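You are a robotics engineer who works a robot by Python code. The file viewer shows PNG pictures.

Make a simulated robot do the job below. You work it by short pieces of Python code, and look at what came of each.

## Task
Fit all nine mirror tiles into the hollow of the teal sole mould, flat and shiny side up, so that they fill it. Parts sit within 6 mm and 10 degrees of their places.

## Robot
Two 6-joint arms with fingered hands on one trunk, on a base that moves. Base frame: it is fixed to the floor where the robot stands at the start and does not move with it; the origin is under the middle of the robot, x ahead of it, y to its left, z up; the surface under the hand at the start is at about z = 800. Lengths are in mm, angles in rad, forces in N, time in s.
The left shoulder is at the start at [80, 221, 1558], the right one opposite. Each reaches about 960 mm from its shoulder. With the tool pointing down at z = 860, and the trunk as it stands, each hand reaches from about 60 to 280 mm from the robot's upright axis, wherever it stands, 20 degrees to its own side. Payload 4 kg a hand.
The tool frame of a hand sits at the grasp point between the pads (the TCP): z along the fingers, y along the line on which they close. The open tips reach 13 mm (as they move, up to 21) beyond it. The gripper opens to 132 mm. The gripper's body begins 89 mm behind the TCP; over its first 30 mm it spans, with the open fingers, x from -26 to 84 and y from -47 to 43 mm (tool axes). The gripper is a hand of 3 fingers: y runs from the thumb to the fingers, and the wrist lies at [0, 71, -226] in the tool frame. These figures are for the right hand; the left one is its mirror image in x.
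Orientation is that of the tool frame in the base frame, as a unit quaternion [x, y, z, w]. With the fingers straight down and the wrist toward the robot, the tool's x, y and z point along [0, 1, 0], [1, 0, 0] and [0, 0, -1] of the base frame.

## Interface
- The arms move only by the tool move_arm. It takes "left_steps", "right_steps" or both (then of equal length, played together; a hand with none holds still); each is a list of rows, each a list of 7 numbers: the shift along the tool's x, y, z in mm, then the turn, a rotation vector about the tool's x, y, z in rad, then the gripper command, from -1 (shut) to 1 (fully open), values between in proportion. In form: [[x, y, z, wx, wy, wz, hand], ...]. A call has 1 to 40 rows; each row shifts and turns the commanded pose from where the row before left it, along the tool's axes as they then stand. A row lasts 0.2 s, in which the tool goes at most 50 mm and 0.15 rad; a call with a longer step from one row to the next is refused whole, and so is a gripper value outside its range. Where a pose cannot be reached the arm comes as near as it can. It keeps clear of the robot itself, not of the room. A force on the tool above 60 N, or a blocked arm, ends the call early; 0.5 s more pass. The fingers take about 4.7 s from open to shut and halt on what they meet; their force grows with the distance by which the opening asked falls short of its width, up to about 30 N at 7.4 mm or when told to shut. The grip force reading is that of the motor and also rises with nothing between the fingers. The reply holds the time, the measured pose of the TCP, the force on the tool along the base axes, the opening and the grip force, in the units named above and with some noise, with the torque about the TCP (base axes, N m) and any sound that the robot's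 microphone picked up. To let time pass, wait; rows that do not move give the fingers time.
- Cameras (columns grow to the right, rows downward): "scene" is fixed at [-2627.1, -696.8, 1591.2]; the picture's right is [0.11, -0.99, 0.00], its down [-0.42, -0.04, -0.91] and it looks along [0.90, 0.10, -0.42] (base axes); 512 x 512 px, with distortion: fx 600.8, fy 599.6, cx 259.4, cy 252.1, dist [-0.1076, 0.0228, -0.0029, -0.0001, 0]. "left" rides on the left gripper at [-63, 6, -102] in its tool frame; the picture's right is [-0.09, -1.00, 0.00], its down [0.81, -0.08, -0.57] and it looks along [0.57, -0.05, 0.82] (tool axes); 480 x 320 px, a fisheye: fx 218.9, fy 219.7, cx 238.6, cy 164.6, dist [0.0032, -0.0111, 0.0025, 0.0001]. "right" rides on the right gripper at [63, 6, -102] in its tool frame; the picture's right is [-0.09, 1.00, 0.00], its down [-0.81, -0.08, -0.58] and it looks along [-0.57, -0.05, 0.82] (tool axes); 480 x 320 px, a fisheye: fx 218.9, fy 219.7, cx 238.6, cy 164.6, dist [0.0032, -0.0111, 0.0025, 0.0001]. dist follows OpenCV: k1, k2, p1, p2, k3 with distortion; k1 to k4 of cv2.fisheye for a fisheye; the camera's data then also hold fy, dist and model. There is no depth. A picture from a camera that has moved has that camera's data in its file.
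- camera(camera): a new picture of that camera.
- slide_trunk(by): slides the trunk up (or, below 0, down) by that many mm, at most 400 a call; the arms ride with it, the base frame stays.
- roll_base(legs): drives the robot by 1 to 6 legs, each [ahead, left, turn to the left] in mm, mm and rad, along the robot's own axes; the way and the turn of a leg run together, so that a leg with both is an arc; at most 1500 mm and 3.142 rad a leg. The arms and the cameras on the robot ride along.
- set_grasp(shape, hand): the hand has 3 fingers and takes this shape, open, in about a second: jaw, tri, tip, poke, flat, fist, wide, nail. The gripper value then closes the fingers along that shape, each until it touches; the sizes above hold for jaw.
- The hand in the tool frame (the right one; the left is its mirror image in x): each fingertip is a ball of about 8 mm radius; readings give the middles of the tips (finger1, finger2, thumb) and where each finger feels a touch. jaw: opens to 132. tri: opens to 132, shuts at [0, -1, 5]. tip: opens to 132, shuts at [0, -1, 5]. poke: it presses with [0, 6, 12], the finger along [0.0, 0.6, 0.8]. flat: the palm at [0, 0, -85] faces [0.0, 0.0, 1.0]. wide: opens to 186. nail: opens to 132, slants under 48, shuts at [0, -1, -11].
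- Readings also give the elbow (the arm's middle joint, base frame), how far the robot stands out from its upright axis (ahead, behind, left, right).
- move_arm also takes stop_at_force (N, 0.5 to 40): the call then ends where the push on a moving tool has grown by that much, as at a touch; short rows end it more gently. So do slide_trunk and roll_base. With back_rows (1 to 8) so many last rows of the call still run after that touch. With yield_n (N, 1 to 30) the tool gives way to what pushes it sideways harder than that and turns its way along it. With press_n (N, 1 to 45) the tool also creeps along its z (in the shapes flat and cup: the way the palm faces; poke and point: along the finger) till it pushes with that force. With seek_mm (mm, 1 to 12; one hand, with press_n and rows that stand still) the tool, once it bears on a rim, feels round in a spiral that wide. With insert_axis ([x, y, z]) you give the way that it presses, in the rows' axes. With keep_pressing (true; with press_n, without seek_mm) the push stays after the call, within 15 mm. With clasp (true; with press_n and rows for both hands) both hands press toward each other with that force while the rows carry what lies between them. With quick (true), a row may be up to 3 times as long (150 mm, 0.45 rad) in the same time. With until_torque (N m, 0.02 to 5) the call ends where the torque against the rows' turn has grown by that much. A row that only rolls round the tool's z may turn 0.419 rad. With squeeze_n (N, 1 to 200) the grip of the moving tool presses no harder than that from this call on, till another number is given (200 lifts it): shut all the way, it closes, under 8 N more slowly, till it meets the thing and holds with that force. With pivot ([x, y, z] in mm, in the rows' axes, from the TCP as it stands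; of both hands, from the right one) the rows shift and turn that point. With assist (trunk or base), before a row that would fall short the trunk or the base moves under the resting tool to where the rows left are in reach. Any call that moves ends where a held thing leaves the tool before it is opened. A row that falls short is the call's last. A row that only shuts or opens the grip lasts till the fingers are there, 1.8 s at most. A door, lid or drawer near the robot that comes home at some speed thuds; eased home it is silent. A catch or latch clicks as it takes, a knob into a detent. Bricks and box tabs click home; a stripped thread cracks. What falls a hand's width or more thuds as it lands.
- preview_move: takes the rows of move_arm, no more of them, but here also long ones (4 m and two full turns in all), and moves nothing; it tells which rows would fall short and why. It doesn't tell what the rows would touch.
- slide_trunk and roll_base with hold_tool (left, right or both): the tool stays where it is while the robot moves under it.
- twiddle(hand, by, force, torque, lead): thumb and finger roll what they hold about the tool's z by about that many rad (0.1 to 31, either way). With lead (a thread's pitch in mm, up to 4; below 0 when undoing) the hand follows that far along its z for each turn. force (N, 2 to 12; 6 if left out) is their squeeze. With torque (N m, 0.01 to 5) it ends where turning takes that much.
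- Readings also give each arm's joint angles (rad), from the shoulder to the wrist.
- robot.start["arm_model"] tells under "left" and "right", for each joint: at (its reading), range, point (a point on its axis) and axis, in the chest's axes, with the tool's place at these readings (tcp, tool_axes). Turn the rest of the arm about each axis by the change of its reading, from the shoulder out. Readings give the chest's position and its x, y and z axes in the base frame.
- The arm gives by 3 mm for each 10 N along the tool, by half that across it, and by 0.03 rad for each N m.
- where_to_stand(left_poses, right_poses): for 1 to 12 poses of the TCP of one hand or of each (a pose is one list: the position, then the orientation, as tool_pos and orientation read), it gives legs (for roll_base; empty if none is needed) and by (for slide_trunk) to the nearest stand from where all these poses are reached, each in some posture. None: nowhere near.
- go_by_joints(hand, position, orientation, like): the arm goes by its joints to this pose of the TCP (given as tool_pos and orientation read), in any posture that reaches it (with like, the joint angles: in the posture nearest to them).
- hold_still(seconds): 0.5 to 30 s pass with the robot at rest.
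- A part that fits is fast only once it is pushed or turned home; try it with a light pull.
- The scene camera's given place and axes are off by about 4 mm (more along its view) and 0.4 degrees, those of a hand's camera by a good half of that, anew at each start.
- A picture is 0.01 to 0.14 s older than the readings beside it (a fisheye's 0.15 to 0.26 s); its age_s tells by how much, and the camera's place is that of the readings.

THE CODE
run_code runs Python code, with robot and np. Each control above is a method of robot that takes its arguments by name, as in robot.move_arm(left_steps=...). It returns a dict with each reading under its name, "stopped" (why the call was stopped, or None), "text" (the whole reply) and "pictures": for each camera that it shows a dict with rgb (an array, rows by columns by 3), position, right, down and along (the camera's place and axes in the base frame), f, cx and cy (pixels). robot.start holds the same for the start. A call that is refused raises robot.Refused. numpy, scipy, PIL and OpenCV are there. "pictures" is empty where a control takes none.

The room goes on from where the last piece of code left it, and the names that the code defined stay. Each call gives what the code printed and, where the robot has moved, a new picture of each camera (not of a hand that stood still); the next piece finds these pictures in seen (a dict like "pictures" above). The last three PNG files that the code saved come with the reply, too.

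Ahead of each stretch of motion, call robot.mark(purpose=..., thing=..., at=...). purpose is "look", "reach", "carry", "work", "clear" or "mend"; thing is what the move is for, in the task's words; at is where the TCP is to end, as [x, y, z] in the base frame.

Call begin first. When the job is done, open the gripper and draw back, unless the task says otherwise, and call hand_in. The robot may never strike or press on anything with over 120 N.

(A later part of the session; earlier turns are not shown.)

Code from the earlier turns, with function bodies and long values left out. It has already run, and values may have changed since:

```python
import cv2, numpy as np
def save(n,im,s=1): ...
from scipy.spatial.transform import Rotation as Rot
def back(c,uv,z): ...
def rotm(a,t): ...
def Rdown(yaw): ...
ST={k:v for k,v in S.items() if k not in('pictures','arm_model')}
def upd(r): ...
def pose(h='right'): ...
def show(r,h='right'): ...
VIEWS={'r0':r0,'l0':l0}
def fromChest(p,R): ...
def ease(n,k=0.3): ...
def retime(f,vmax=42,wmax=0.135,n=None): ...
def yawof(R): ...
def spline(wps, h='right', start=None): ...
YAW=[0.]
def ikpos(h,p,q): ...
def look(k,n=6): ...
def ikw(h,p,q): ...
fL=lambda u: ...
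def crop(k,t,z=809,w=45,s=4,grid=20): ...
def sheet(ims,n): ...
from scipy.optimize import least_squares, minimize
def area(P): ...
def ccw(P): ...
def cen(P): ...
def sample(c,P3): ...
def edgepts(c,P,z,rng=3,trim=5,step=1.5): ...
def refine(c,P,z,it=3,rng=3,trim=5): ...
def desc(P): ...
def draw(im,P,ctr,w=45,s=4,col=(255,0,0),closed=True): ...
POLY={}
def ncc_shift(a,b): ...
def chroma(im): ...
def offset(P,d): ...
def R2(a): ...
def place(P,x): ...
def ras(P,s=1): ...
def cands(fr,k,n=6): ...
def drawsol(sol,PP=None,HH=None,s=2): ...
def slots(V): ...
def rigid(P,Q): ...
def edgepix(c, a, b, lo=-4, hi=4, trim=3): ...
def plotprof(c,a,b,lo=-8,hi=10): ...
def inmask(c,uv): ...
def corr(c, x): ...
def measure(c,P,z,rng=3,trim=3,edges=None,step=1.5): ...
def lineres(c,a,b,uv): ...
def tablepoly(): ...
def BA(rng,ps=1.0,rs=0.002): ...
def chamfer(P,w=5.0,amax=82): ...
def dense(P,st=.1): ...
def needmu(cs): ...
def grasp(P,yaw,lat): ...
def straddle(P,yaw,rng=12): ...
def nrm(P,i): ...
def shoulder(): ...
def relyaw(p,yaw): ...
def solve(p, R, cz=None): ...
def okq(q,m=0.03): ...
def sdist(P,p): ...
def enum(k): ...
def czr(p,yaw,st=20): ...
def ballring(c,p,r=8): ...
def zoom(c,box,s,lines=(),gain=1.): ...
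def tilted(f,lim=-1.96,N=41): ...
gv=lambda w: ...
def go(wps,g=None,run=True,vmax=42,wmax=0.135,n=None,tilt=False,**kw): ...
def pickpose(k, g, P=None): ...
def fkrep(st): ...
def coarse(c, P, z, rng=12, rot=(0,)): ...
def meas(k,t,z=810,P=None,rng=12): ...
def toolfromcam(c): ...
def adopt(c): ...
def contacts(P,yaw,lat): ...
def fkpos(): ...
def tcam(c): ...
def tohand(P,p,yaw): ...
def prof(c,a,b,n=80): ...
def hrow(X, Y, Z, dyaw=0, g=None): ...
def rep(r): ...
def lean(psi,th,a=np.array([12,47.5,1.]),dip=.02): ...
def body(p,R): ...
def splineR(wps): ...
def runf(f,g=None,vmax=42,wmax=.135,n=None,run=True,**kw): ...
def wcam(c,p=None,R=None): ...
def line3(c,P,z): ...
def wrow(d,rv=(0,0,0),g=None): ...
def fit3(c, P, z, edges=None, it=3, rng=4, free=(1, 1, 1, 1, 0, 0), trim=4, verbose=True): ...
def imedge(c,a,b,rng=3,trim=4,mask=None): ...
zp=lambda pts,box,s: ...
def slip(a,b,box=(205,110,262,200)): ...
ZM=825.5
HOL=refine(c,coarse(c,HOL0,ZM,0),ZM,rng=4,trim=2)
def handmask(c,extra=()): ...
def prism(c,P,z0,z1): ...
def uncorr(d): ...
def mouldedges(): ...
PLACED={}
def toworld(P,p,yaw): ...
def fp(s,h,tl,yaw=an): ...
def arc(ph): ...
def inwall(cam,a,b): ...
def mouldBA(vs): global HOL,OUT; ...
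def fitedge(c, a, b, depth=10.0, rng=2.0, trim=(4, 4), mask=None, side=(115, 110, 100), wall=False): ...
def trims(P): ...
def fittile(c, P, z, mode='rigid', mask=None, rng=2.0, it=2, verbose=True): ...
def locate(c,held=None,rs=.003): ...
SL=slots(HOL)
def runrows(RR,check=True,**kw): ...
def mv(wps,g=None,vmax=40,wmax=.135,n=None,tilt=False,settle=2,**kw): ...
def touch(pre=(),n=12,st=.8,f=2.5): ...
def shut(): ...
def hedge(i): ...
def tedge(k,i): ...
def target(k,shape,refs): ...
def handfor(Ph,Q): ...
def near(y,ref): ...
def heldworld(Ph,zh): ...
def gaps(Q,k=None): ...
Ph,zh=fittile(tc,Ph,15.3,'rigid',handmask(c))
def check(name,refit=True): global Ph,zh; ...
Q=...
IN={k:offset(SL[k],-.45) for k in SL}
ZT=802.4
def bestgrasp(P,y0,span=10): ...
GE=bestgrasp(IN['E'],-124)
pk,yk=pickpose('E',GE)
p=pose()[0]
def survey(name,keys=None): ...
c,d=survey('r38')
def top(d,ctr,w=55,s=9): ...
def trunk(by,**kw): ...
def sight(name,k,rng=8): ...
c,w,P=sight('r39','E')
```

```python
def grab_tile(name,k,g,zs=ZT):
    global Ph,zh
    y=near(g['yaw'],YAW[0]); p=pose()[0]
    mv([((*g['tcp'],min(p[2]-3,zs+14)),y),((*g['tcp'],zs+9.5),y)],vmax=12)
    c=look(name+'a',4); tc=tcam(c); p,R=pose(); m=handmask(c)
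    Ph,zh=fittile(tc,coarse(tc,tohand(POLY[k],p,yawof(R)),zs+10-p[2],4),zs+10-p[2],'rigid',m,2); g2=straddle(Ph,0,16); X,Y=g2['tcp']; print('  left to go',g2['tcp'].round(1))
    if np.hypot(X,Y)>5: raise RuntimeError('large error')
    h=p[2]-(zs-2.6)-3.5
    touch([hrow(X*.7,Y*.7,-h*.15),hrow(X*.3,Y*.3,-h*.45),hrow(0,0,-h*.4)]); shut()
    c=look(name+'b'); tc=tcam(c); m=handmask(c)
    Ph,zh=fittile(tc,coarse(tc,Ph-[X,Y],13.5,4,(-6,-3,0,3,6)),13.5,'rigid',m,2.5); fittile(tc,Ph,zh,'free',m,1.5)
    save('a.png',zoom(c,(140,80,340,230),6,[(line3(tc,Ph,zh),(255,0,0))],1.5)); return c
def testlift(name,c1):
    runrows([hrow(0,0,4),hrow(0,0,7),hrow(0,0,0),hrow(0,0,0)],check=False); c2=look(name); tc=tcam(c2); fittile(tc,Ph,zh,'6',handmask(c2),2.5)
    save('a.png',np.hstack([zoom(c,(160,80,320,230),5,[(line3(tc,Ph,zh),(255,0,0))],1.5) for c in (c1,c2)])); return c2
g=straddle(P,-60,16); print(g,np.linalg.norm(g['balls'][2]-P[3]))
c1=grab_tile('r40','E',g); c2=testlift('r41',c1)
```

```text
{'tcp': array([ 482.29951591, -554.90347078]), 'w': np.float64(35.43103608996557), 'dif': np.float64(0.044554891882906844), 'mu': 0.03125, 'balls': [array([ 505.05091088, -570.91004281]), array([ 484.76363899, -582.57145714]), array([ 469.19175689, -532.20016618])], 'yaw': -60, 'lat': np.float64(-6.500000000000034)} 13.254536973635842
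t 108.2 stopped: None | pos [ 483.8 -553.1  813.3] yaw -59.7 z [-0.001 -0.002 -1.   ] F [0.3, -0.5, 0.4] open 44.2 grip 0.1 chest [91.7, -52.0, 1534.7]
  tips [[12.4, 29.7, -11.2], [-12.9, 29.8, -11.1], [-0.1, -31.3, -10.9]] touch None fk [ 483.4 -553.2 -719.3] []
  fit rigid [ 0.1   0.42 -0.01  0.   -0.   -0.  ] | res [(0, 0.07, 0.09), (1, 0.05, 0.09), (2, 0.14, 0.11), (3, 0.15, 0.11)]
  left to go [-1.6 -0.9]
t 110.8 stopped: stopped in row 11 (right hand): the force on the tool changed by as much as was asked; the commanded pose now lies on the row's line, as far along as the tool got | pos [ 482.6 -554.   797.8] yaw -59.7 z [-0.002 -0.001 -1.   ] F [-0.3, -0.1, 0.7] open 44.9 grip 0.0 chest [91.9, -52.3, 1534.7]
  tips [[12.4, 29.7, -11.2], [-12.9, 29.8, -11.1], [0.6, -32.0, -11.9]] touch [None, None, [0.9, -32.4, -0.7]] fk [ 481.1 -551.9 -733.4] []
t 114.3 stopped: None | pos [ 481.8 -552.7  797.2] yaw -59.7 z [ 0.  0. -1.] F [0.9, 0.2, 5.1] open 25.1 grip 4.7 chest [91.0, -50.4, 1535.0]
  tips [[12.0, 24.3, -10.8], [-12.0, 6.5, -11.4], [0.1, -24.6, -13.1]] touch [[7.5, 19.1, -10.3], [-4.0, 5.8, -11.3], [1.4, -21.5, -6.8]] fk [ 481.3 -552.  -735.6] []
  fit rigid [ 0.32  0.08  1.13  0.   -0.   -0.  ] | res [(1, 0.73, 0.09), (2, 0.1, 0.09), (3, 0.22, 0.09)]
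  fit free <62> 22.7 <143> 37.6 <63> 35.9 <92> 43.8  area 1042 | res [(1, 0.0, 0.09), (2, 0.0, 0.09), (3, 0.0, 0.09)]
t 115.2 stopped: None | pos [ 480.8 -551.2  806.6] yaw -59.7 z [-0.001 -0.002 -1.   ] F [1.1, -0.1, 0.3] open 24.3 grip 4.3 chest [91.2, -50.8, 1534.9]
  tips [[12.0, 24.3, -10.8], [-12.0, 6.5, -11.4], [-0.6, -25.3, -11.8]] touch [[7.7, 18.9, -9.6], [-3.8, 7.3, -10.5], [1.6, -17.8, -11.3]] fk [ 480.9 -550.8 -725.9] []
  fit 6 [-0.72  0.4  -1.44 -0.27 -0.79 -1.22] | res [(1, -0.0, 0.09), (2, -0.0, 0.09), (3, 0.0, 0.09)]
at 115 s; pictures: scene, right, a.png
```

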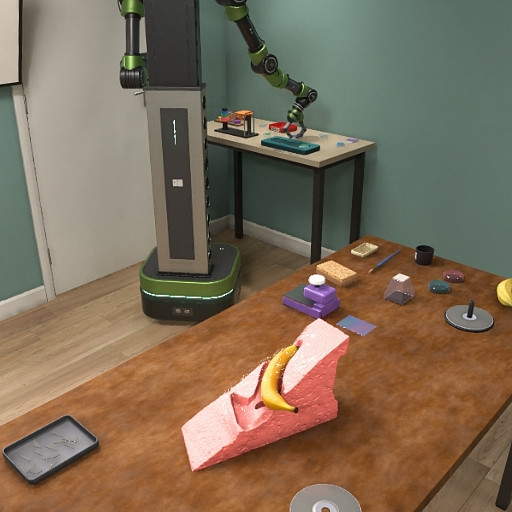

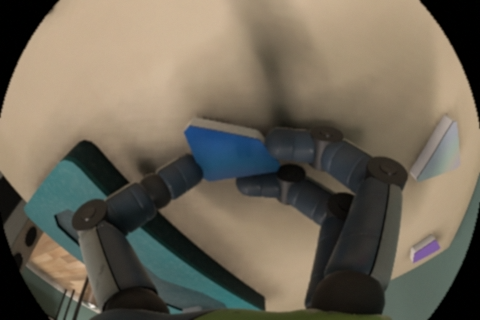

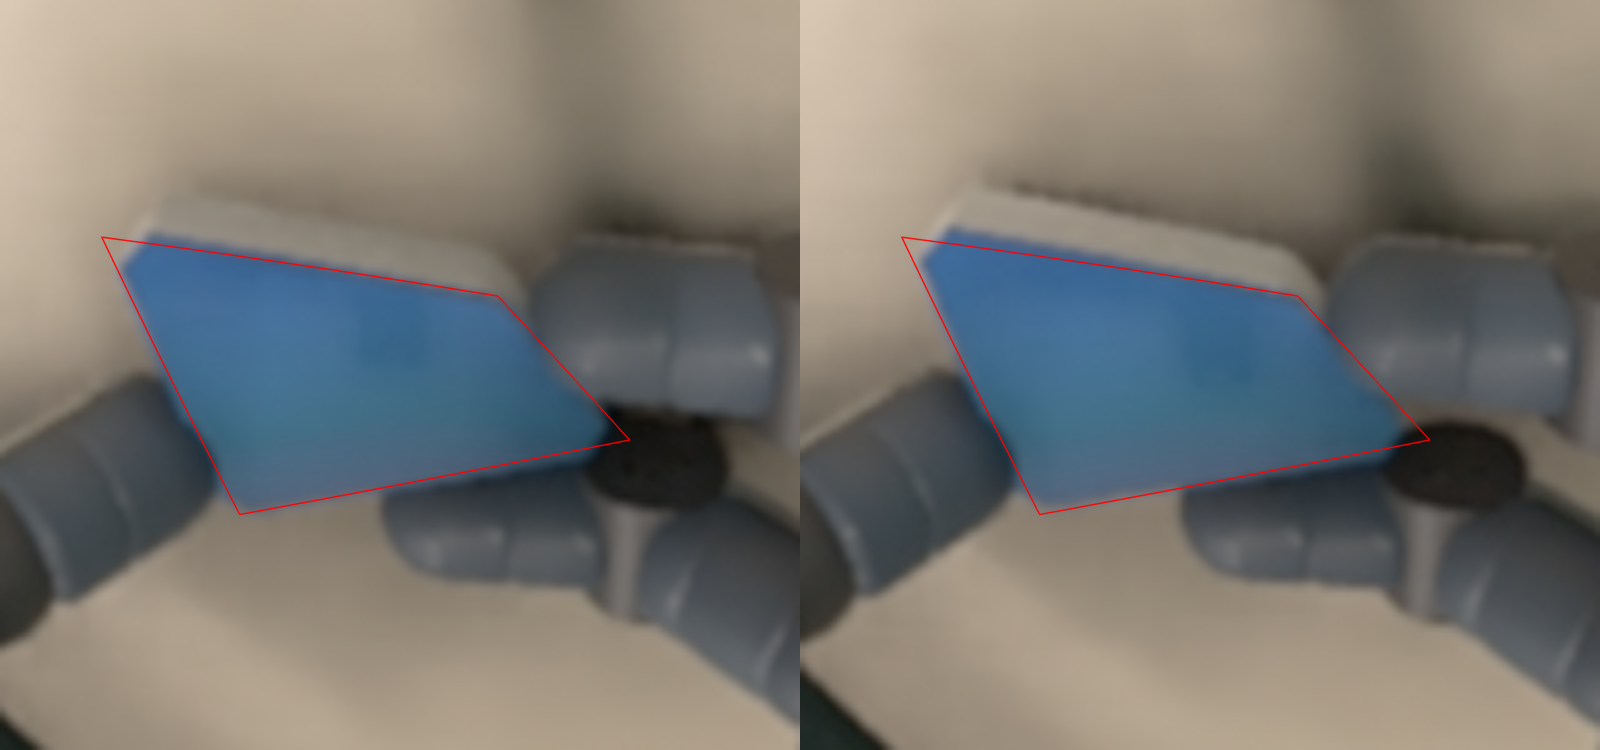

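```python
def Rt(yaw,ax=0,ay=0):
    # ax>0: finger side down; ay>0: camera side down
    return Rdown(yaw)@rotm([1,0,0],np.radians(ax))@rotm([0,1,0],-np.radians(ay))
def trv(yaw,ax=0,ay=0): return Rot.from_matrix(Rt(yaw,ax,ay)@Rdown(yaw).T).as_rotvec()
def hmap(xy,skip=None):
    for j,P in PLACED.items():
        if j!=skip and sdist(chamfer(P,5,88),xy)<0: return ZM+6
    return ZM-4 if sdist(HOL,xy)<0 else ZM
DISC=np.array([(r_*np.cos(a),r_*np.sin(a)) for r_ in (0,3,5,6.5,7.8) for a in np.linspace(0,2*np.pi,10,endpoint=False)])
def clear(p,R,tips=None,skip=None):
    o=[]
    for t,rr in zip(ST['right_fingertips'] if tips is None else tips,(7.9,7.9,9.2)):
        v=[]
        for u in (0,.35,.7):
            c_=p+R@(np.array(t)+u*np.array([0,np.sign(t[1])*20,-13])); v.append(min(c_[2]-np.sqrt(max(rr**2-(q@q)*(1 if u else .55),0))-hmap(c_[:2]+q,skip) for q in DISC))
        o.append(min(v))
    return np.array(o)
def placepose(TG,ax,ay,cl=.8,yref=None):
    _,y=handfor(Ph,TG); y=near(y,YAW[0] if yref is None else yref); B3=np.c_[Ph[:,1],Ph[:,0],np.full(len(Ph),-(zh-10))]
    for _ in range(2): th,t=rigid((B3@Rt(y,ax,ay).T)[:,:2],TG); y+=np.degrees(th)
    R=Rt(y,ax,ay); p=np.r_[t,ZM]; p[2]+=cl-clear(p,R).min(); print('place',p.round(1),'yaw %.1f'%y,'tip clear',clear(p,R).round(1),'corner heights',((p+B3@R.T)[:,2]-ZM).round(1),'q',solve(p,R).round(2)); return p,y
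tc=tcam(c2); Ph,zh=fittile(tc,Ph,13.3,'rigid',handmask(c2))
TG0=target('E',Ph,[(0,hedge(5),.3),(1,hedge(6),.3)]); print(gaps(TG0)); ud=R2(np.radians(56))[:,0]; TG=TG0+10*ud+1.9*np.array([ud[1],-ud[0]]); print(gaps(TG))
pp,py=placepose(TG,-12,4)
robot.mark(purpose='carry',thing='small blue mirror tile',at=[*map(float,pp)])
p=pose()[0]; mv([(p+[-5,0,28],YAW[0]-3,trv(YAW[0],-3)),((385,-580,850),-92,trv(-92,-8,2)),(pp+[6,2,14],py+2,trv(py,-12,4)),(pp+[0,0,6],py,trv(py,-12,4))],vmax=30)
c,tc,d,e,th=check('r42'); fittile(tc,Ph,zh,'6',handmask(c)); print(clear(*pose()))
```

```text
fit rigid [-0.12  0.33 -0.37  0.   -0.   -0.  ] | res [(1, 0.79, 0.09), (2, 0.1, 0.09), (3, 0.22, 0.09)]
target shift [-0.12  0.06  0.07] res [ 0.1  -0.1  -0.05  0.05]
{'h4': 5.3, 'h5': 0.2, 'h6': 0.2, 'B': -0.4}
{'h6': 2.5, 'h7': 0.7, 'B': 1.8}
place [ 275.1 -610.7  826.9] yaw -130.7 tip clear [8.6 0.8 2.5] corner heights [10.1  6.2 -2.   1.7] q [ 1.29  0.04  0.    1.34  0.37 -1.71  1.01]
t 118.2 stopped: None | pos [ 274.4 -612.6  834. ] yaw -130.8 z [-0.191 -0.107 -0.976] F [-1.3, 0.0, 0.8] open 24.0 grip 3.6 chest [91.8, -51.5, 1535.7]
  tips [[12.0, 24.3, -10.8], [-12.0, 6.5, -11.4], [-0.1, -24.5, -12.7]] touch [[7.3, 19.1, -9.2], [-3.8, 6.0, -10.9], [0.9, -18.2, -11.8]] fk [ 274.1 -611.6 -699.8] []
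located: edges 13 med 0.07 tool [ 272.52 -613.02  834.74] yaw -131.19 [-0.1883 -0.1012 -0.9769] vs reading [-1.9 -0.4  0.7]
  fit rigid [-0.65  0.51 -0.51  0.   -0.   -0.  ] | res [(1, 0.12, 0.08), (2, 0.04, 0.09), (3, 1.64, 0.15)]
  to target [1.41 2.08] turn 1.25 bottom over rim 11.6 {'h6': 1.2, 'h7': 0.7, 'B': 1.6}
  fit 6 [-0.14  0.08 -0.12  0.    0.17  0.1 ] | res [(1, 0.0, 0.08), (2, -0.0, 0.09)]
[15.85614609  8.68110245 11.55353891]
at 118 s; pictures: scene, right, a.png
```

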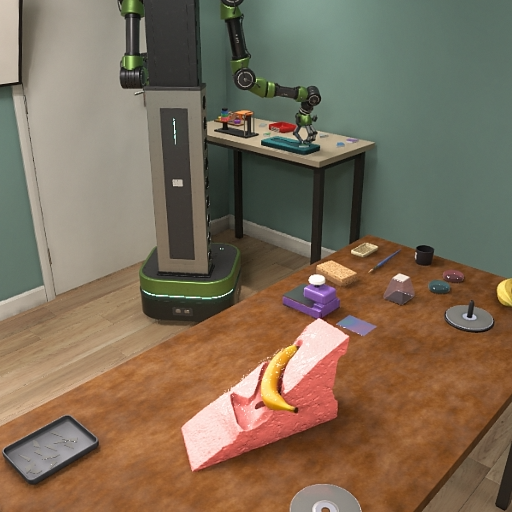

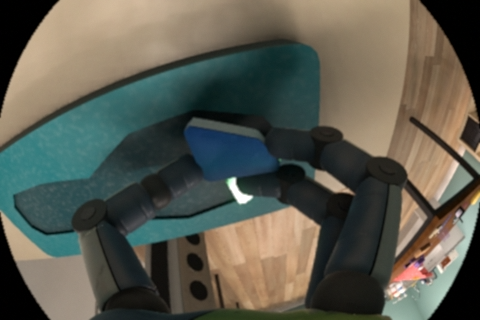

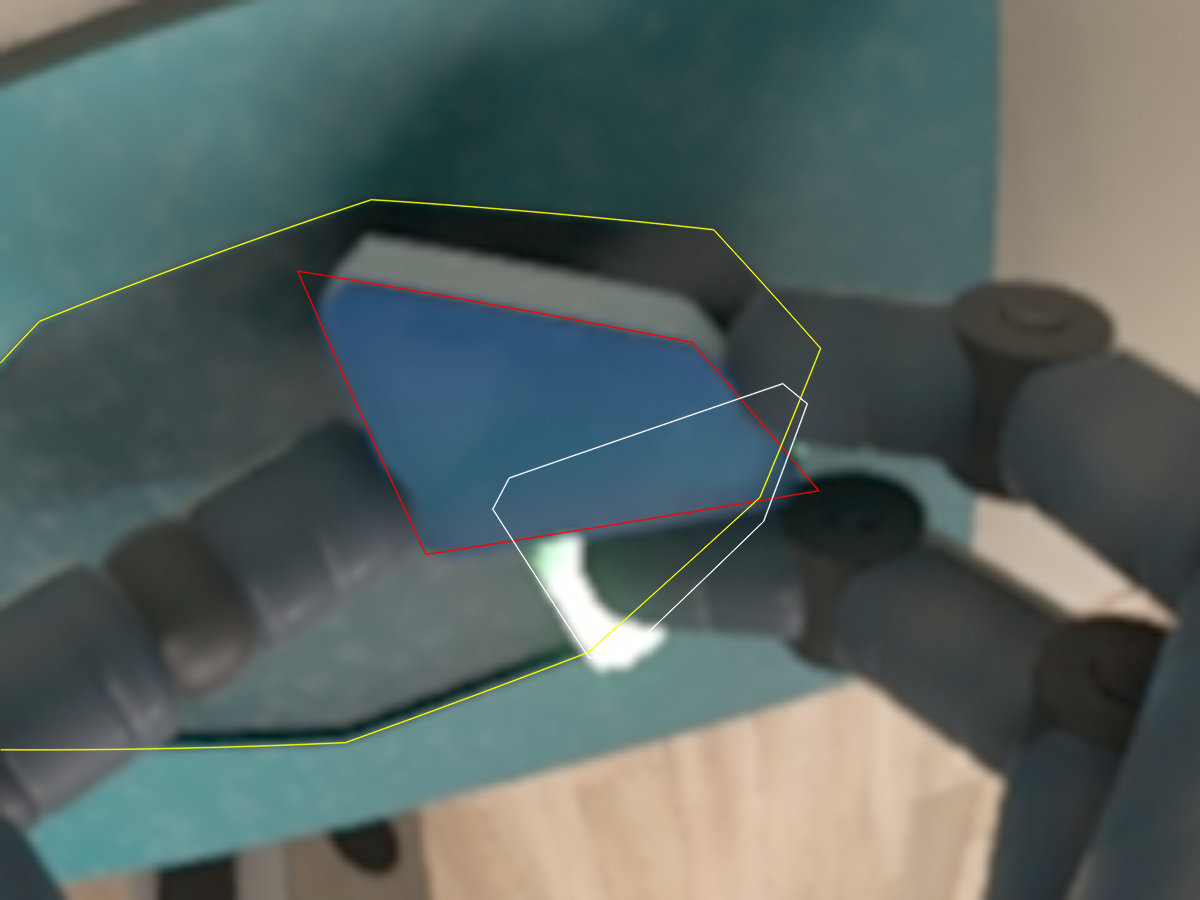

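```python
print(Ph.round(1),[round(sdist(Ph,(t[1],t[0])),1) for t in ST['right_fingertips']])
pp,py=placepose(TG,-12,4)
mv([(pp+[0,0,4],py,trv(py,-12,4)),(pp,py,trv(py,-12,4))],vmax=3,stop_at_force=3)
c,tc,d,e,th=check('r43',False); print(clear(*pose()))
gp=gaps(heldworld(Ph,zh-10)[:,:2])
if min(gp.values())>.2:
    runrows([hrow(0,0,0,g=gv(44))]*3,check=False)
    c=look('r44'); tc=tcam(c); d=locate(c,prism(tc,offset(Ph,1),zh,zh-18)); Q,z=fittile(d,coarse(d,TG,ZM+6,4,(-6,-3,0,3,6)),ZM+6,'rigid',handmask(c),2); print(gaps(Q),cen(Q)-cen(TG)); fittile(d,Q,ZM+6,'6',handmask(c)); print(clear(*pose()))
    save('a.png',zoom(c,(120,70,360,250),5,[(line3(d,Q,z),(255,0,0)),(line3(d,HOL,ZM),(255,255,0)),(line3(d,PLACED['B'],z),(255,255,255))],1.5))
```

```text
[[ 24.9  -1.9]
 [ 12.4  16.6]
 [-23.4  27.9]
 [-17.3  -6.4]] [7.3, 8.1, 6.0]
place [ 274.2 -611.   826.9] yaw -129.5 tip clear [8.6 0.8 3.5] corner heights [ 9.9  6.1 -2.1  1.5] q [ 1.3   0.04  0.    1.34  0.37 -1.71  0.99]
t 120.0 stopped: None | pos [ 277.2 -611.2  828. ] yaw -129.4 z [-0.189 -0.124 -0.974] F [0.9, -0.5, 2.5] open 24.5 grip 4.8 chest [91.7, -51.2, 1535.8]
  tips [[12.0, 24.3, -10.8], [-12.0, 6.5, -11.4], [-0.1, -24.5, -12.7]] touch [[7.7, 19.2, -10.8], [-8.2, 2.0, -6.1], [1.0, -19.0, -12.6]] fk [ 276.9 -609.6 -706.2] []
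located: edges 14 med 0.07 tool [ 274.18 -610.68  827.42] yaw -130.10 [-0.1865 -0.1199 -0.9751] vs reading [-3.   0.5 -0.6]
  to target [-0.31 -0.5 ] turn 0.20 bottom over rim 4.3 {'h6': 2.8, 'h7': 1.0, 'B': 2.1}
[9.23556304 1.29906844 3.92071511]
t 121.6 stopped: None | pos [ 277.7 -610.8  826.5] yaw -129.5 z [-0.188 -0.122 -0.975] F [-0.5, 0.1, 0.6] open 44.1 grip 0.1 chest [91.7, -51.3, 1535.7]
  tips [[11.7, 29.6, -9.4], [-11.9, 30.0, -10.9], [0.3, -31.8, -12.1]] touch None fk [ 276.8 -609.1 -707.2] []
located: edges 13 med 0.09 tool [ 274.2  -609.98  826.35] yaw -130.10 [-0.1866 -0.1193 -0.9752] vs reading [-3.5  0.8 -0.1]
  fit rigid [ 0.    0.21  0.14  0.   -0.    0.  ] | res [(1, 0.16, 0.09), (2, 0.06, 0.09), (3, 0.59, 0.11)]
{'h6': 2.8, 'h7': 2.0, 'B': 0.7} [-1.99981289 -0.7910512 ]
  fit 6 [-0.82  0.77  0.5  -1.65 -1.59  0.91] | res [(1, -0.0, 0.09), (2, -0.0, 0.09), (3, -0.0, 0.11)]
[7.6062623  4.70852858 0.71028909]
at 122 s; pictures: scene, right, a.png
```

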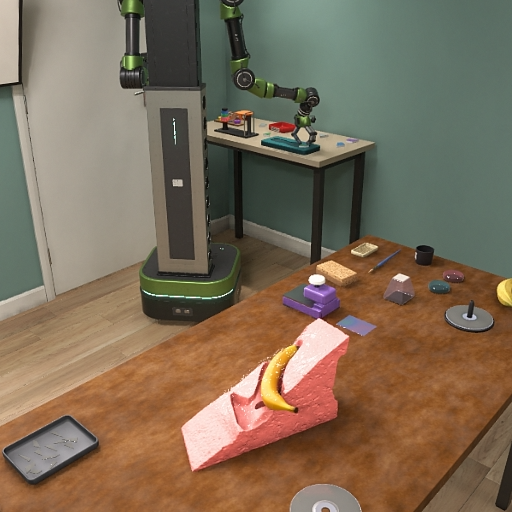

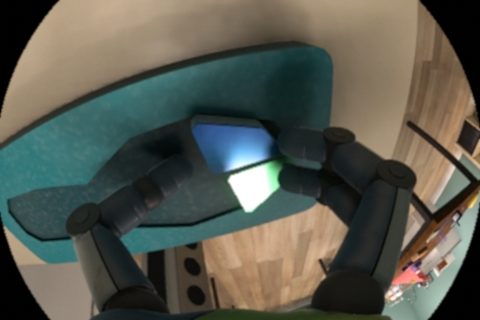

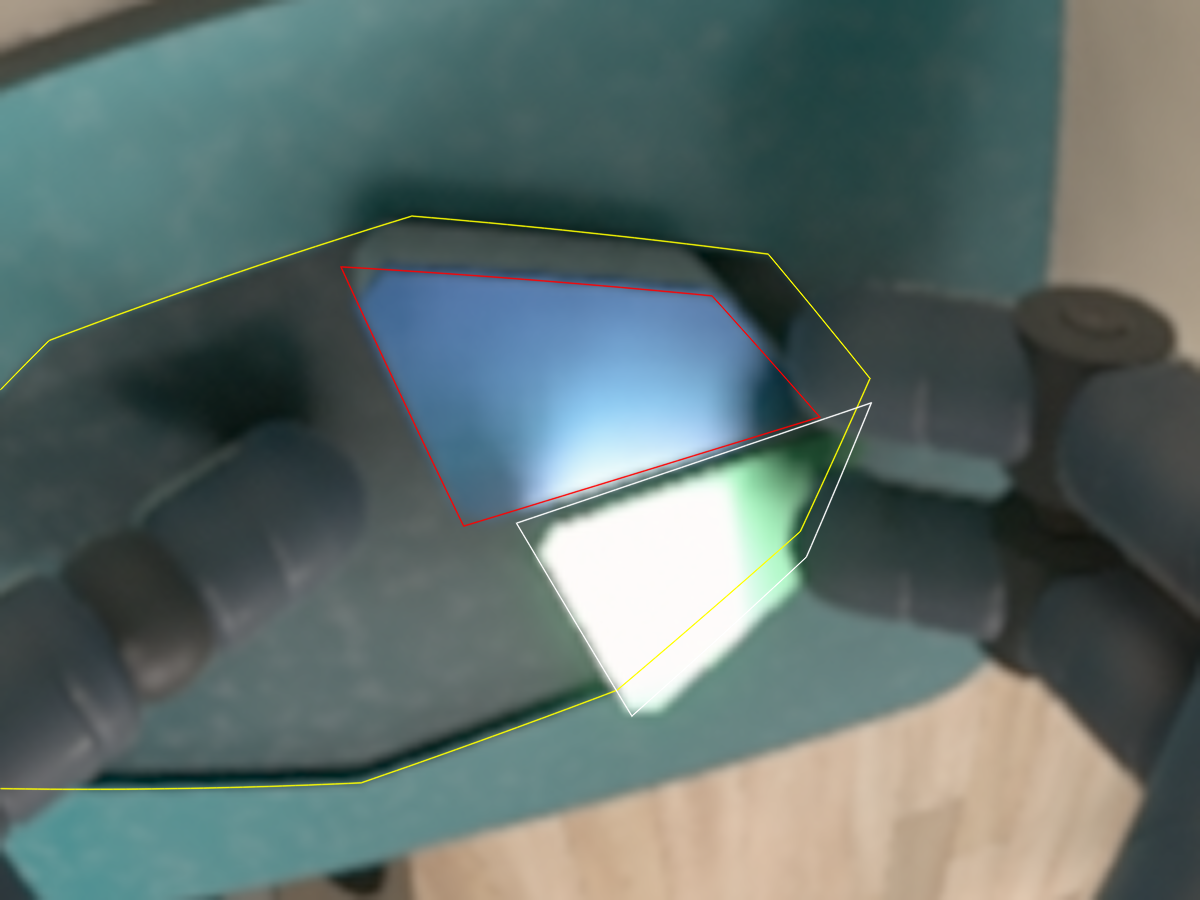

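```python
PLACED['E']=Q
def tipw(j): p,R=pose(); return p+R@np.array(ST['right_fingertips'][j])
def polyrows(pts,step):
    o=[];a=np.zeros(3)
    for b,s in zip(pts,step):
        b=np.array(b,float); n=max(1,int(np.ceil(np.linalg.norm(b-a)/s))); o+=[wrow((b-a)/n)]*n; a=b
    return o
def behind(P,u,r_=8.,off=0.):
    C_=chamfer(P,5,88); c0=cen(C_)+off*np.array([-u[1],u[0]]); return next(c0-u*s for s in np.arange(0,80,.1) if sdist(C_,c0-u*s)>r_)
u=R2(np.radians(-124))[:,0]; t0=tipw(2); zt=t0[2]+1.3; a=behind(Q,u); b=behind(TG0,u); print(t0,a,b)
robot.mark(purpose='work',thing='blue and green toe tiles',at=[*map(float,pose()[0]+np.r_[b,zt]-t0)])
r=runrows(polyrows([np.r_[a-2*u,zt]-t0,np.r_[b-2*u,zt]-t0,np.r_[b+3*u,zt]-t0],[3.5,2.2,.7]),stop_at_force=2)
c,d=survey('r45'); print(tipw(2)[:2]-b); save('a.png',zoom(c,(120,70,360,250),5,[(line3(d,P,ZM+6),(255,0,0)) for P in PLACED.values()]+[(line3(d,HOL,ZM),(255,255,0))],1.5))
```

```text
[ 296.5327245  -584.81641029  831.41028909] [ 295.01753327 -593.91850173] [ 289.79490003 -600.43814159]
t 125.0 stopped: stopped in row 14 (right hand): the force on the tool changed by as much as was asked; the commanded pose now lies on the row's line, as far along as the tool got | pos [ 269.5 -628.   827.7] yaw -129.4 z [-0.186 -0.123 -0.975] F [-0.1, 0.4, 0.5] open 44.3 grip 0.0 chest [91.7, -51.0, 1535.7]
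  tips [[11.7, 29.6, -9.4], [-11.9, 30.0, -10.9], [-0.1, -32.0, -11.6]] touch [None, None, [1.3, -24.2, -10.4]] fk [ 270.1 -627.4 -705.5] []
located: edges 14 med 0.08 tool [ 267.24 -626.87  827.82] yaw -130.07 [-0.1865 -0.1204 -0.9751] vs reading [-2.3  1.1  0.1]
  fit rigid [-2.59  1.19 -0.35  0.   -0.    0.  ] | res [(0, 0.08, 0.09), (1, 0.14, 0.09), (2, 0.74, 0.15), (3, 0.22, 0.11)]
  fit 6 [ 1.34 -0.85  0.13  1.19 -0.39 -0.14] | res [(0, -0.02, 0.09), (1, 0.02, 0.09), (2, -0.02, 0.15), (3, 0.01, 0.11)]
  fit rigid [-7.67 -6.76 -0.48  0.   -0.    0.  ] | res [(0, -0.04, 0.1), (1, 0.32, 0.1), (3, 1.17, 0.14)]
  fit 6 [-0.4   0.41  0.07 -0.32 -0.48  2.6 ] | res [(0, 0.0, 0.09), (1, -0.0, 0.1), (3, -0.0, 0.14)]
B {'h3': -1.8, 'h4': 0.2, 'E': 0.5}
E {'h4': 2.9, 'h5': -0.3, 'h6': 1.1, 'B': 0.5}
[-0.51361096 -0.89926327]
at 125 s; pictures: scene, right, a.png
```

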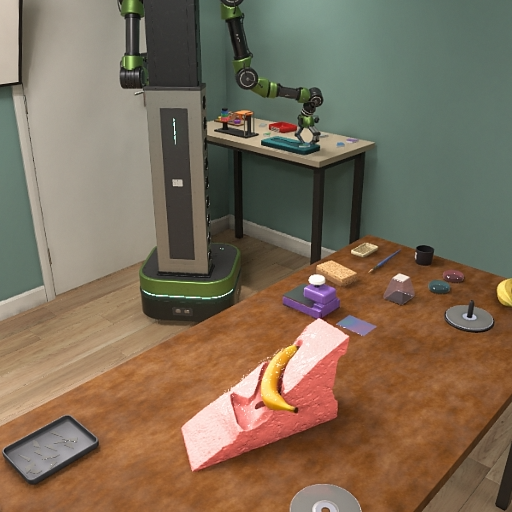

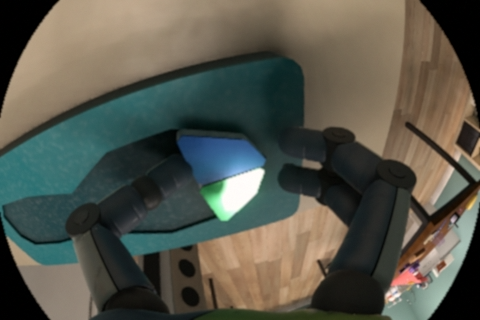

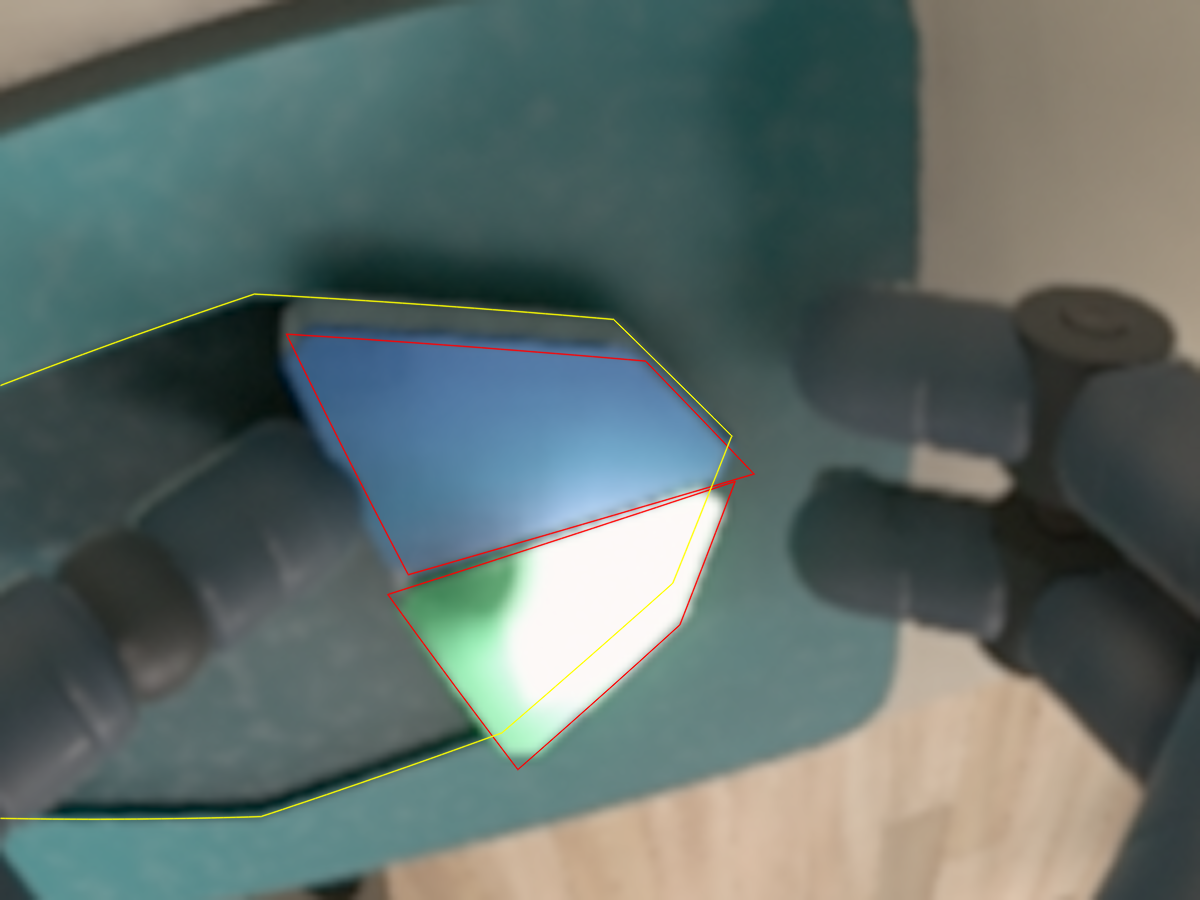

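```python
ims=[]
for v in ('r37','r38','r42','r43','r44','r45'):
    dd=VIEWS[v]['cam']; im=crop(dd,(262,-608),ZM+6.5,40,6,10); im=(255*(im/255.)**.75).astype(np.uint8); draw(im,HOL,(262,-608),40,6,(255,0,0)); ims.append(im); print(v,dd['position'].round())
save('a.png',sheet(ims,3))
```

```text
r37 [ 204. -643.  925.]
r38 [ 221. -647.  978.]
r42 [ 337. -652.  933.]
r43 [ 339. -647.  926.]
r44 [ 339. -646.  925.]
r45 [ 332. -663.  926.]
at 125 s; pictures: a.png
```

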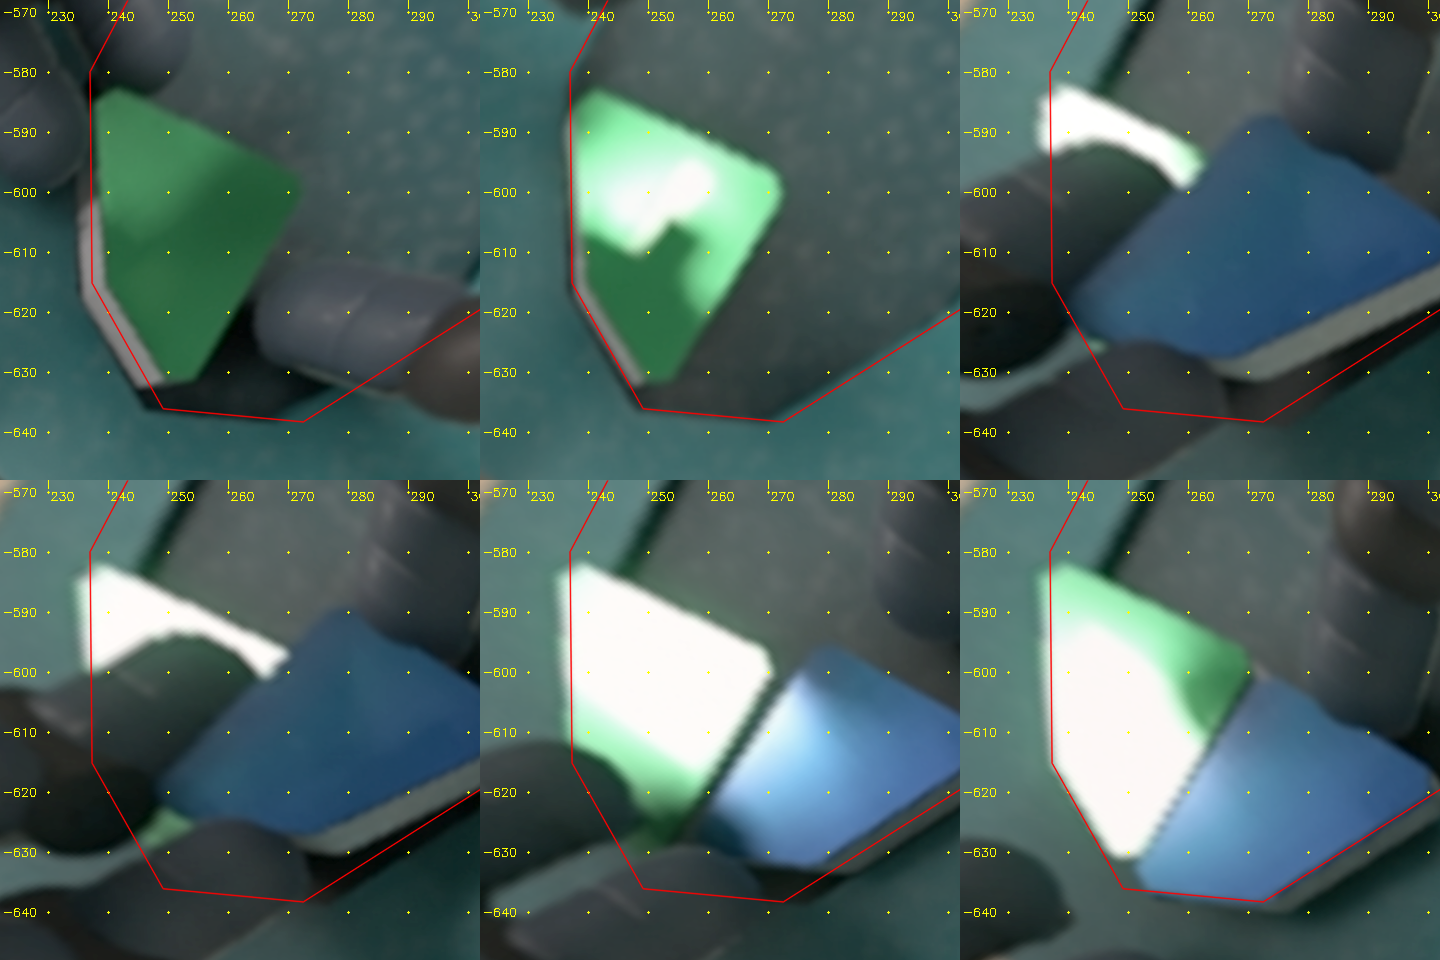

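```python
def zprof(cam,a,b,z,zs=np.arange(3,-16,-1.)):
    V=np.mean([sample(cam,np.c_[np.tile(a+(b-a)*f,(len(zs),1)),z+zs]) for f in np.linspace(.35,.65,11)],0); return V[:,0].round().astype(int)
print(np.arange(3,-16,-1))
for v in ('r34','r35','r36'):
    cc=VIEWS[v]; tc=tcam(cc); P0=back(tc,zp([(893,480),(590,255),(285,207),(470,620)],(140,90),6),16.5)[:,:2]; Pv,_=fittile(tc,P0,16.5,'free',handmask(cc)); print(v,zprof(tc,Pv[1],Pv[2],16.5),toolfromcam(uncorr(cc['cam']))[0][2]-ZM)
cc=VIEWS['r42']; tc=tcam(cc); print('r42',zprof(tc,Ph[1],Ph[2],zh))
for v in ('r37','r38','r45'):
    for h in (7,8):
        Pv,_=fittile(VIEWS[v]['cam'],IN['B']+[.7,.7],ZM+h,'free',handmask(VIEWS[v]),2.5,3); print(v,h,cen(Pv).round(2),gaps(Pv,'B'))
    if v=='r37': print(zprof(VIEWS[v]['cam'],Pv[1],Pv[2],ZM+8))
```

```text
[  3   2   1   0  -1  -2  -3  -4  -5  -6  -7  -8  -9 -10 -11 -12 -13 -14 -15]
  fit free <64> 33.1 <150> 22.8 <66> 42.9 <80> 40.9  area 1055 | res [(0, -0.0, 0.09), (1, -0.0, 0.08), (2, 0.0, 0.09), (3, 0.0, 0.19)]
r34 [ 20  22  34  63  95 112 115 114 113 111 110 105  91  67  42  28  24  24  25] -4.866407795215764
  fit free <63> 33.7 <151> 23.1 <63> 43.1 <83> 39.8  area 1041 | res [(0, -0.0, 0.08), (1, 0.0, 0.08), (2, 0.0, 0.09), (3, 0.0, 0.13)]
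r35 [ 21  24  38  71 105 121 124 123 122 122 121 114  95  65  34  14   8  11  17] -2.4313292962028754
  fit free <61> 34.2 <151> 23.3 <64> 42.3 <85> 40.2  area 1044 | res [(0, -0.0, 0.09), (1, 0.0, 0.08), (2, 0.0, 0.08), (3, 0.0, 0.13)]
r36 [ 22  25  42  77 112 127 128 127 125 125 124 120 106  78  47  28  23  24  24] -4.894436646709892
r42 [20 21 26 43 63 75 78 78 78 78 78 74 63 43 21  8  4  4  5]
  fit free <63> 33.5 <148> 24.1 <63> 42.8 <85> 38.9  area 1041 | res [(0, -0.0, 0.12), (1, 0.0, 0.09), (2, 0.0, 0.1), (3, -0.0, 0.13)]
r37 7 [ 252.25 -606.1 ] {'h3': 1.6, 'h4': 1.5, 'h5': 5.0, 'E': -2.9}
  fit free <64> 33.0 <148> 23.8 <63> 42.3 <85> 38.5  area 1017 | res [(0, -0.0, 0.12), (1, 0.0, 0.09), (2, -0.0, 0.1), (3, -0.0, 0.14)]
r37 8 [ 251.75 -606.5 ] {'h3': 1.2, 'h4': 1.1, 'h5': 4.9, 'E': -2.5}
[ 23  24  35  58  86 103 107 107 105 104 101  97  85  65  41  27  24  26  26]
  fit free <58> 36.5 <155> 21.6 <63> 42.9 <84> 42.3  area 1066 | res [(0, -0.01, 0.15), (1, 0.0, 0.09), (2, 0.0, 0.13), (3, 0.0, 0.09)]
r38 7 [ 251.76 -605.48] {'h3': -1.0, 'h4': 1.6, 'h5': 5.2, 'E': -2.6}
  fit free <58> 36.3 <155> 21.3 <63> 42.6 <84> 42.0  area 1050 | res [(0, -0.01, 0.14), (1, 0.0, 0.09), (2, -0.0, 0.13), (3, -0.0, 0.09)]
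r38 8 [ 251.56 -605.76] {'h3': -1.1, 'h4': 1.4, 'h5': 5.2, 'E': -2.5}
  fit free <62> 34.3 <151> 22.9 <65> 43.0 <82> 41.5  area 1075 | res [(0, 0.0, 0.09), (1, 0.0, 0.09), (2, -0.01, 0.15), (3, 0.0, 0.11)]
r45 7 [ 250.81 -605.06] {'h3': -0.9, 'h4': 0.6, 'E': -0.8}
  fit free <62> 33.9 <151> 22.8 <65> 42.5 <82> 40.9  area 1051 | res [(0, -0.0, 0.09), (1, 0.0, 0.09), (2, -0.0, 0.15), (3, -0.0, 0.11)]
r45 8 [ 251.65 -605.68] {'h3': 0.1, 'h4': 1.1, 'h5': 5.7, 'E': -1.7}
at 125 s; pictures: none, as the robot has not moved
```

```python
def hp(im): g=im.astype(np.float32).mean(-1); return cv2.GaussianBlur(g,(0,0),1.5)-cv2.GaussianBlur(g,(0,0),8)
def orthof(c,ctr,z,w,s=4):
    xs=np.arange(-w,w,1/s); X,Y=np.meshgrid(ctr[0]+xs,ctr[1]-xs); return sample(c,np.stack([X,Y,np.full_like(X,z)],-1))
def specz(a,b,ctr,w=7):
    o=[]
    for z in np.arange(-6,3.1,.25):
        A=hp(orthof(VIEWS[a]['cam'],ctr,ZM+z,w+3))[12:-12,12:-12]; B=hp(orthof(VIEWS[b]['cam'],ctr,ZM+z,w+3))[12:-12,12:-12]; o.append((round(float(np.corrcoef(A.ravel(),B.ravel())[0,1]),2),z))
    return max(o)
for a,b in (('r37','r44'),('r37','r45'),('r35','r42'),('r38','r44'),('r32','r44')):
    print(a,b,'floor',[specz(a,b,p) for p in ((262,-570),(272,-555),(285,-548))],'top',[specz(a,b,p) for p in ((270,-655),(290,-650),(280,-668),(222,-625))])
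```

```text
r37 r44 floor [(0.37, np.float64(-4.0)), (0.94, np.float64(-4.0)), (0.38, np.float64(-3.5))] top [(0.82, np.float64(0.0)), (0.56, np.float64(0.25)), (0.89, np.float64(0.25)), (0.21, np.float64(0.25))]
r37 r45 floor [(0.38, np.float64(-4.0)), (0.81, np.float64(-3.75)), (0.14, np.float64(-0.5))] top [(0.48, np.float64(0.25)), (0.86, np.float64(0.25)), (0.79, np.float64(0.25)), (0.03, np.float64(-3.25))]
r35 r42 floor [(0.15, np.float64(-3.75)), (0.4, np.float64(-3.25)), (0.0, np.float64(-2.75))] top [(0.87, np.float64(0.0)), (0.9, np.float64(0.0)), (0.84, np.float64(0.0)), (0.17, np.float64(-4.0))]
r38 r44 floor [(0.93, np.float64(-4.0)), (0.94, np.float64(-4.0)), (0.43, np.float64(-3.5))] top [(0.85, np.float64(0.0)), (0.59, np.float64(0.25)), (0.91, np.float64(0.25)), (0.22, np.float64(0.75))]
r32 r44 floor [(0.94, np.float64(-4.0)), (0.44, np.float64(-4.25)), (0.08, np.float64(-5.25))] top [(0.86, np.float64(0.25)), (0.66, np.float64(0.75)), (0.89, np.float64(0.75)), (0.13, np.float64(-1.75))]
at 125 s; pictures: none, as the robot has not moved
```

```python
HT=8.; TH=12.
def hmap(xy,skip=None):
    for j,P in PLACED.items():
        if j!=skip and sdist(chamfer(P,5,88),xy)<0: return ZM+HT
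    return ZM-4 if sdist(HOL,xy)<0 else ZM
def locate(c,held=None,rs=.003):
    w=wcam(c); x=np.zeros(6)
    for rng in (7,3,1.5):
        d=corr(w,x); m=handmask(c,([held] if held is not None else [])+[prism(d,chamfer(P,5,88),ZM-2,ZM+HT+.3) for P in PLACED.values()]); M=[]
        for a,b,tr,nm in mouldedges():
            if nm[0]=='out' and not inwall(d,a,b):
                n_=np.r_[(b-a)[1],-(b-a)[0],0]/np.linalg.norm(b-a); a=a-n_*.8; b=b-n_*.8; uv,sd=imedge(d,a,b,min(rng,2),tr,m),.6
                if rng>2: continue
            elif nm[0]=='hol' and rng<2: uv,sd=fitedge(d,a,b,4,1.5,(2,2),m,(15,35,35),True)
            else: uv,sd=imedge(d,a,b,rng,tr,m),(.12 if nm[0]=='hol' else .17)
            if len(uv)>=4: M.append((a,b,uv,(*nm,sd)))
        def f(x):
            d=corr(w,x); r=[x/[2,2,2,rs,rs,rs*2]]
            for a,b,uv,nm in M: e=lineres(d,a,b,uv); k=max(.3,.15*rng); r.append(np.sign(e)*np.sqrt(np.log1p((e/k)**2))*k/nm[2]*np.sqrt(2/len(uv)))
            return np.concatenate(r)
        s=least_squares(f,x,x_scale=[1,1,1,.005,.005,.005]); x=s.x
    d=corr(w,x); e=np.concatenate([lineres(d,a,b,uv) for a,b,uv,_ in M]); p,R=toolfromcam(uncorr(d)); c['M']=[(a,b,uv,nm[:2]) for a,b,uv,nm in M]; c['cam']=d; c['mask']=m
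    print('located: edges',len(M),'med %.2f'%np.median(abs(e)),'tool',p.round(2),'yaw %.2f'%yawof(R),R[:,2].round(4),'vs reading',(p-c['st']['right_tool_pos']).round(1))
    ST['right_tool_pos']=p.round(3).tolist(); ST['right_orientation']=Rot.from_matrix(R).as_quat().tolist()
    return d
def scaled(P,k): return (P-cen(P))*k+cen(P)
def survey(name,keys=None,new=True):
    c=look(name) if new else VIEWS[name]; d=locate(c); m=handmask(c)
    for k in keys or PLACED: PLACED[k],_=fittile(d,PLACED[k],ZM+HT,'rigid',m,2)
    for k in PLACED: print(k,gaps(PLACED[k],k),'off slot',(cen(PLACED[k])-cen(SL[k])).round(1),'%.1f deg'%np.degrees(rigid(SL[k],PLACED[k])[0]))
    return c,d
def top(d,ctr,w=55,s=9,lines=True):
    im=crop(d,ctr,ZM+HT,w,s,10); im=(255*(im/255.)**.75).astype(np.uint8)
    if lines:
        draw(im,HOL,ctr,w,s,(255,255,0))
        for P in PLACED.values(): draw(im,chamfer(P,5,88),ctr,w,s)
    return im
def overlay(c,d,extra=()): save('a.png',zoom(c,(120,70,360,250),5,[(line3(d,HOL,ZM),(255,255,0))]+[(line3(d,chamfer(P,5,88),ZM+HT),(255,255,255)) for P in PLACED.values()]+list(extra),1.5))
def check(name,refit=True):
    global Ph,zh
    c=look(name); tc=tcam(c); d=locate(c,prism(tc,chamfer(offset(Ph,.7),5,88),zh,zh-TH))
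    if refit: Ph,zh=fittile(tc,Ph,zh,'rigid',handmask(c),1.5)
    Wd=heldworld(Ph,zh-10); th,t=rigid(Wd[:,:2],TG); e=cen(TG)-cen(Wd[:,:2]); print('  to target',e.round(2),'turn %.2f'%np.degrees(th),'bottom over rim',(Wd[:,2]-2-ZM).round(1),gaps(Wd[:,:2]),'tip clear',clear(*pose()).round(1))
    overlay(c,d,[(line3(tc,Ph,zh),(255,0,0))]); return c,tc,d,e,np.degrees(th)
def sight(name,k,rng=8):
    c=look(name); w=wcam(c); m=handmask(c); z=ZT+TH-.7
    P=coarse(w,POLY[k],z,rng,(-3,0,3)); P,_=fittile(w,P,z,'rigid',m,2.5); P,_=fittile(w,P,z,'free',m,2); print('  slot    ',desc(SL[k])); POLY[k]=P
    save('a.png',draw(crop(w,tuple(cen(P)),z,45,10,10),chamfer(P,5,88),cen(P),45,10)); return c,w,P
def grab_tile(name,k,g,zs=ZT-.7):
    global Ph,zh
    y=near(g['yaw'],YAW[0]); p=pose()[0]
    mv([((*g['tcp'],min(p[2]-3,zs+17)),y),((*g['tcp'],zs+12.5),y)],vmax=12)
    c=look(name+'a',4); tc=tcam(c); p,R=pose(); m=handmask(c)
    Ph,zh=fittile(tc,coarse(tc,tohand(POLY[k],p,yawof(R)),zs+TH-p[2],4),zs+TH-p[2],'rigid',m,2); th,t=rigid(POLY[k],Ph); X,Y=R2(th)@g['tcp']+t; print('  left to go',round(X,1),round(Y,1))
    if np.hypot(X,Y)>5: raise RuntimeError('large error')
    h=p[2]-(zs-2.6)-3
    touch([hrow(X*.7,Y*.7,-h*.15),hrow(X*.3,Y*.3,-h*.45),hrow(0,0,-h*.4)]); shut()
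    c=look(name+'b'); tc=tcam(c); m=handmask(c)
    Ph,zh=fittile(tc,coarse(tc,Ph-[X,Y],15.8,4,(-6,-3,0,3,6)),15.8,'rigid',m,2.5); fittile(tc,Ph,zh,'free',m,1.5); print('  tip distances',[round(sdist(Ph,(t[1],t[0])),1) for t in ST['right_fingertips']])
    save('a.png',zoom(c,(140,80,340,230),6,[(line3(tc,Ph,zh),(255,0,0))],1.5)); return c
IN={k:offset(SL[k],-.6) for k in SL}
PLACED['B']=scaled(PLACED['B'],134/136)+[1.7,-1.2]; PLACED['E']=scaled(PLACED['E'],.985)+[1,-.8]
c,d=survey('r45',new=False)
u=R2(np.radians(-128))[:,0]; t0=tipw(2); a=behind(PLACED['B'],u); z0=t0[2]
r=runrows(polyrows([np.r_[-5*u,0],np.r_[a-4*u,z0]-t0,np.r_[a-.5*u,z0]-t0,np.r_[a+5*u,z0]-t0],[3,8,1.8,.7]),stop_at_force=2); print(tipw(2)[:2]-a)
robot.mark(purpose='clear',thing='toe tiles',at=[250,-590,880])
p=pose()[0]; mv([(p+np.r_[-4*u,8],YAW[0],trv(YAW[0],-12,4)),((265,-580,885),YAW[0]+8,trv(YAW[0],-12,2))],vmax=25)
c,d=survey('r46'); save('a.png',top(d,(270,-600)))
```

```text
located: edges 13 med 1.87 tool [ 267.26 -627.02  827.75] yaw -130.01 [-0.1873 -0.1197 -0.975 ] vs reading [-2.2  1.   0. ]
  fit rigid [ 0.2  -0.34  0.12  0.   -0.    0.  ] | res [(0, 0.08, 0.09), (1, 0.08, 0.09), (2, 0.47, 0.15), (3, 0.16, 0.11)]
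  fit rigid [ 0.39 -0.1   0.14  0.   -0.    0.  ] | res [(0, -0.04, 0.09), (1, 0.29, 0.1), (3, 0.98, 0.14)]
B {'h3': 0.2, 'h4': 1.3, 'h5': 5.5, 'E': 0.2} off slot [0.4 0.4] 2.9 deg
E {'h4': 4.2, 'h5': -0.8, 'h6': -0.1, 'B': 0.2} off slot [-1.2 -1.1] -0.3 deg
t 129.6 stopped: stopped in row 16 (right hand): the force on the tool changed by as much as was asked; the commanded pose now lies on the row's line, as far along as the tool got | pos [ 244.6 -614.6  826.4] yaw -129.5 z [-0.191 -0.123 -0.974] F [1.0, 1.4, 0.1] open 44.4 grip 0.0 chest [91.8, -51.1, 1535.7]
  tips [[11.7, 29.6, -9.4], [-11.9, 30.0, -10.9], [-0.1, -31.0, -12.2]] touch [None, None, [1.5, -24.3, -8.9]] fk [ 245.5 -613.2 -706.2] []
[-0.59292674 -3.12997522]
t 130.9 stopped: None | pos [ 265.1 -581.4  886.9] yaw -121.8 z [-0.155 -0.137 -0.978] F [-0.2, -0.3, 0.5] open 44.8 grip 0.0 chest [91.6, -51.2, 1535.7]
  tips [[11.7, 29.6, -9.4], [-11.9, 30.0, -10.9], [-0.1, -31.0, -12.2]] touch None fk [ 264.9 -581.1 -646.9] []
located: edges 15 med 0.11 tool [ 261.56 -582.72  885.56] yaw -122.57 [-0.1501 -0.1375 -0.9791] vs reading [-3.5 -1.3 -1.3]
  fit rigid [-0.34 -1.33 -1.62 -0.    0.   -0.  ] | res [(0, -0.2, 0.08), (1, -0.05, 0.09), (2, -0.96, 0.13), (3, -0.3, 0.13)]
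  fit rigid [ 1.42  0.62  0.11  0.   -0.   -0.  ] | res [(0, 0.07, 0.09), (1, 0.1, 0.1), (2, 0.16, 0.1), (3, 1.42, 0.17)]
B {'h3': 0.4, 'h4': -0.3, 'h5': 4.2, 'E': 1.0} off slot [ 0.1 -0.9] -0.8 deg
E {'h4': 5.8, 'h5': -0.1, 'h6': -0.2, 'B': 1.0} off slot [ 0.2 -0.5] -0.0 deg
at 131 s; pictures: scene, right, a.png
```

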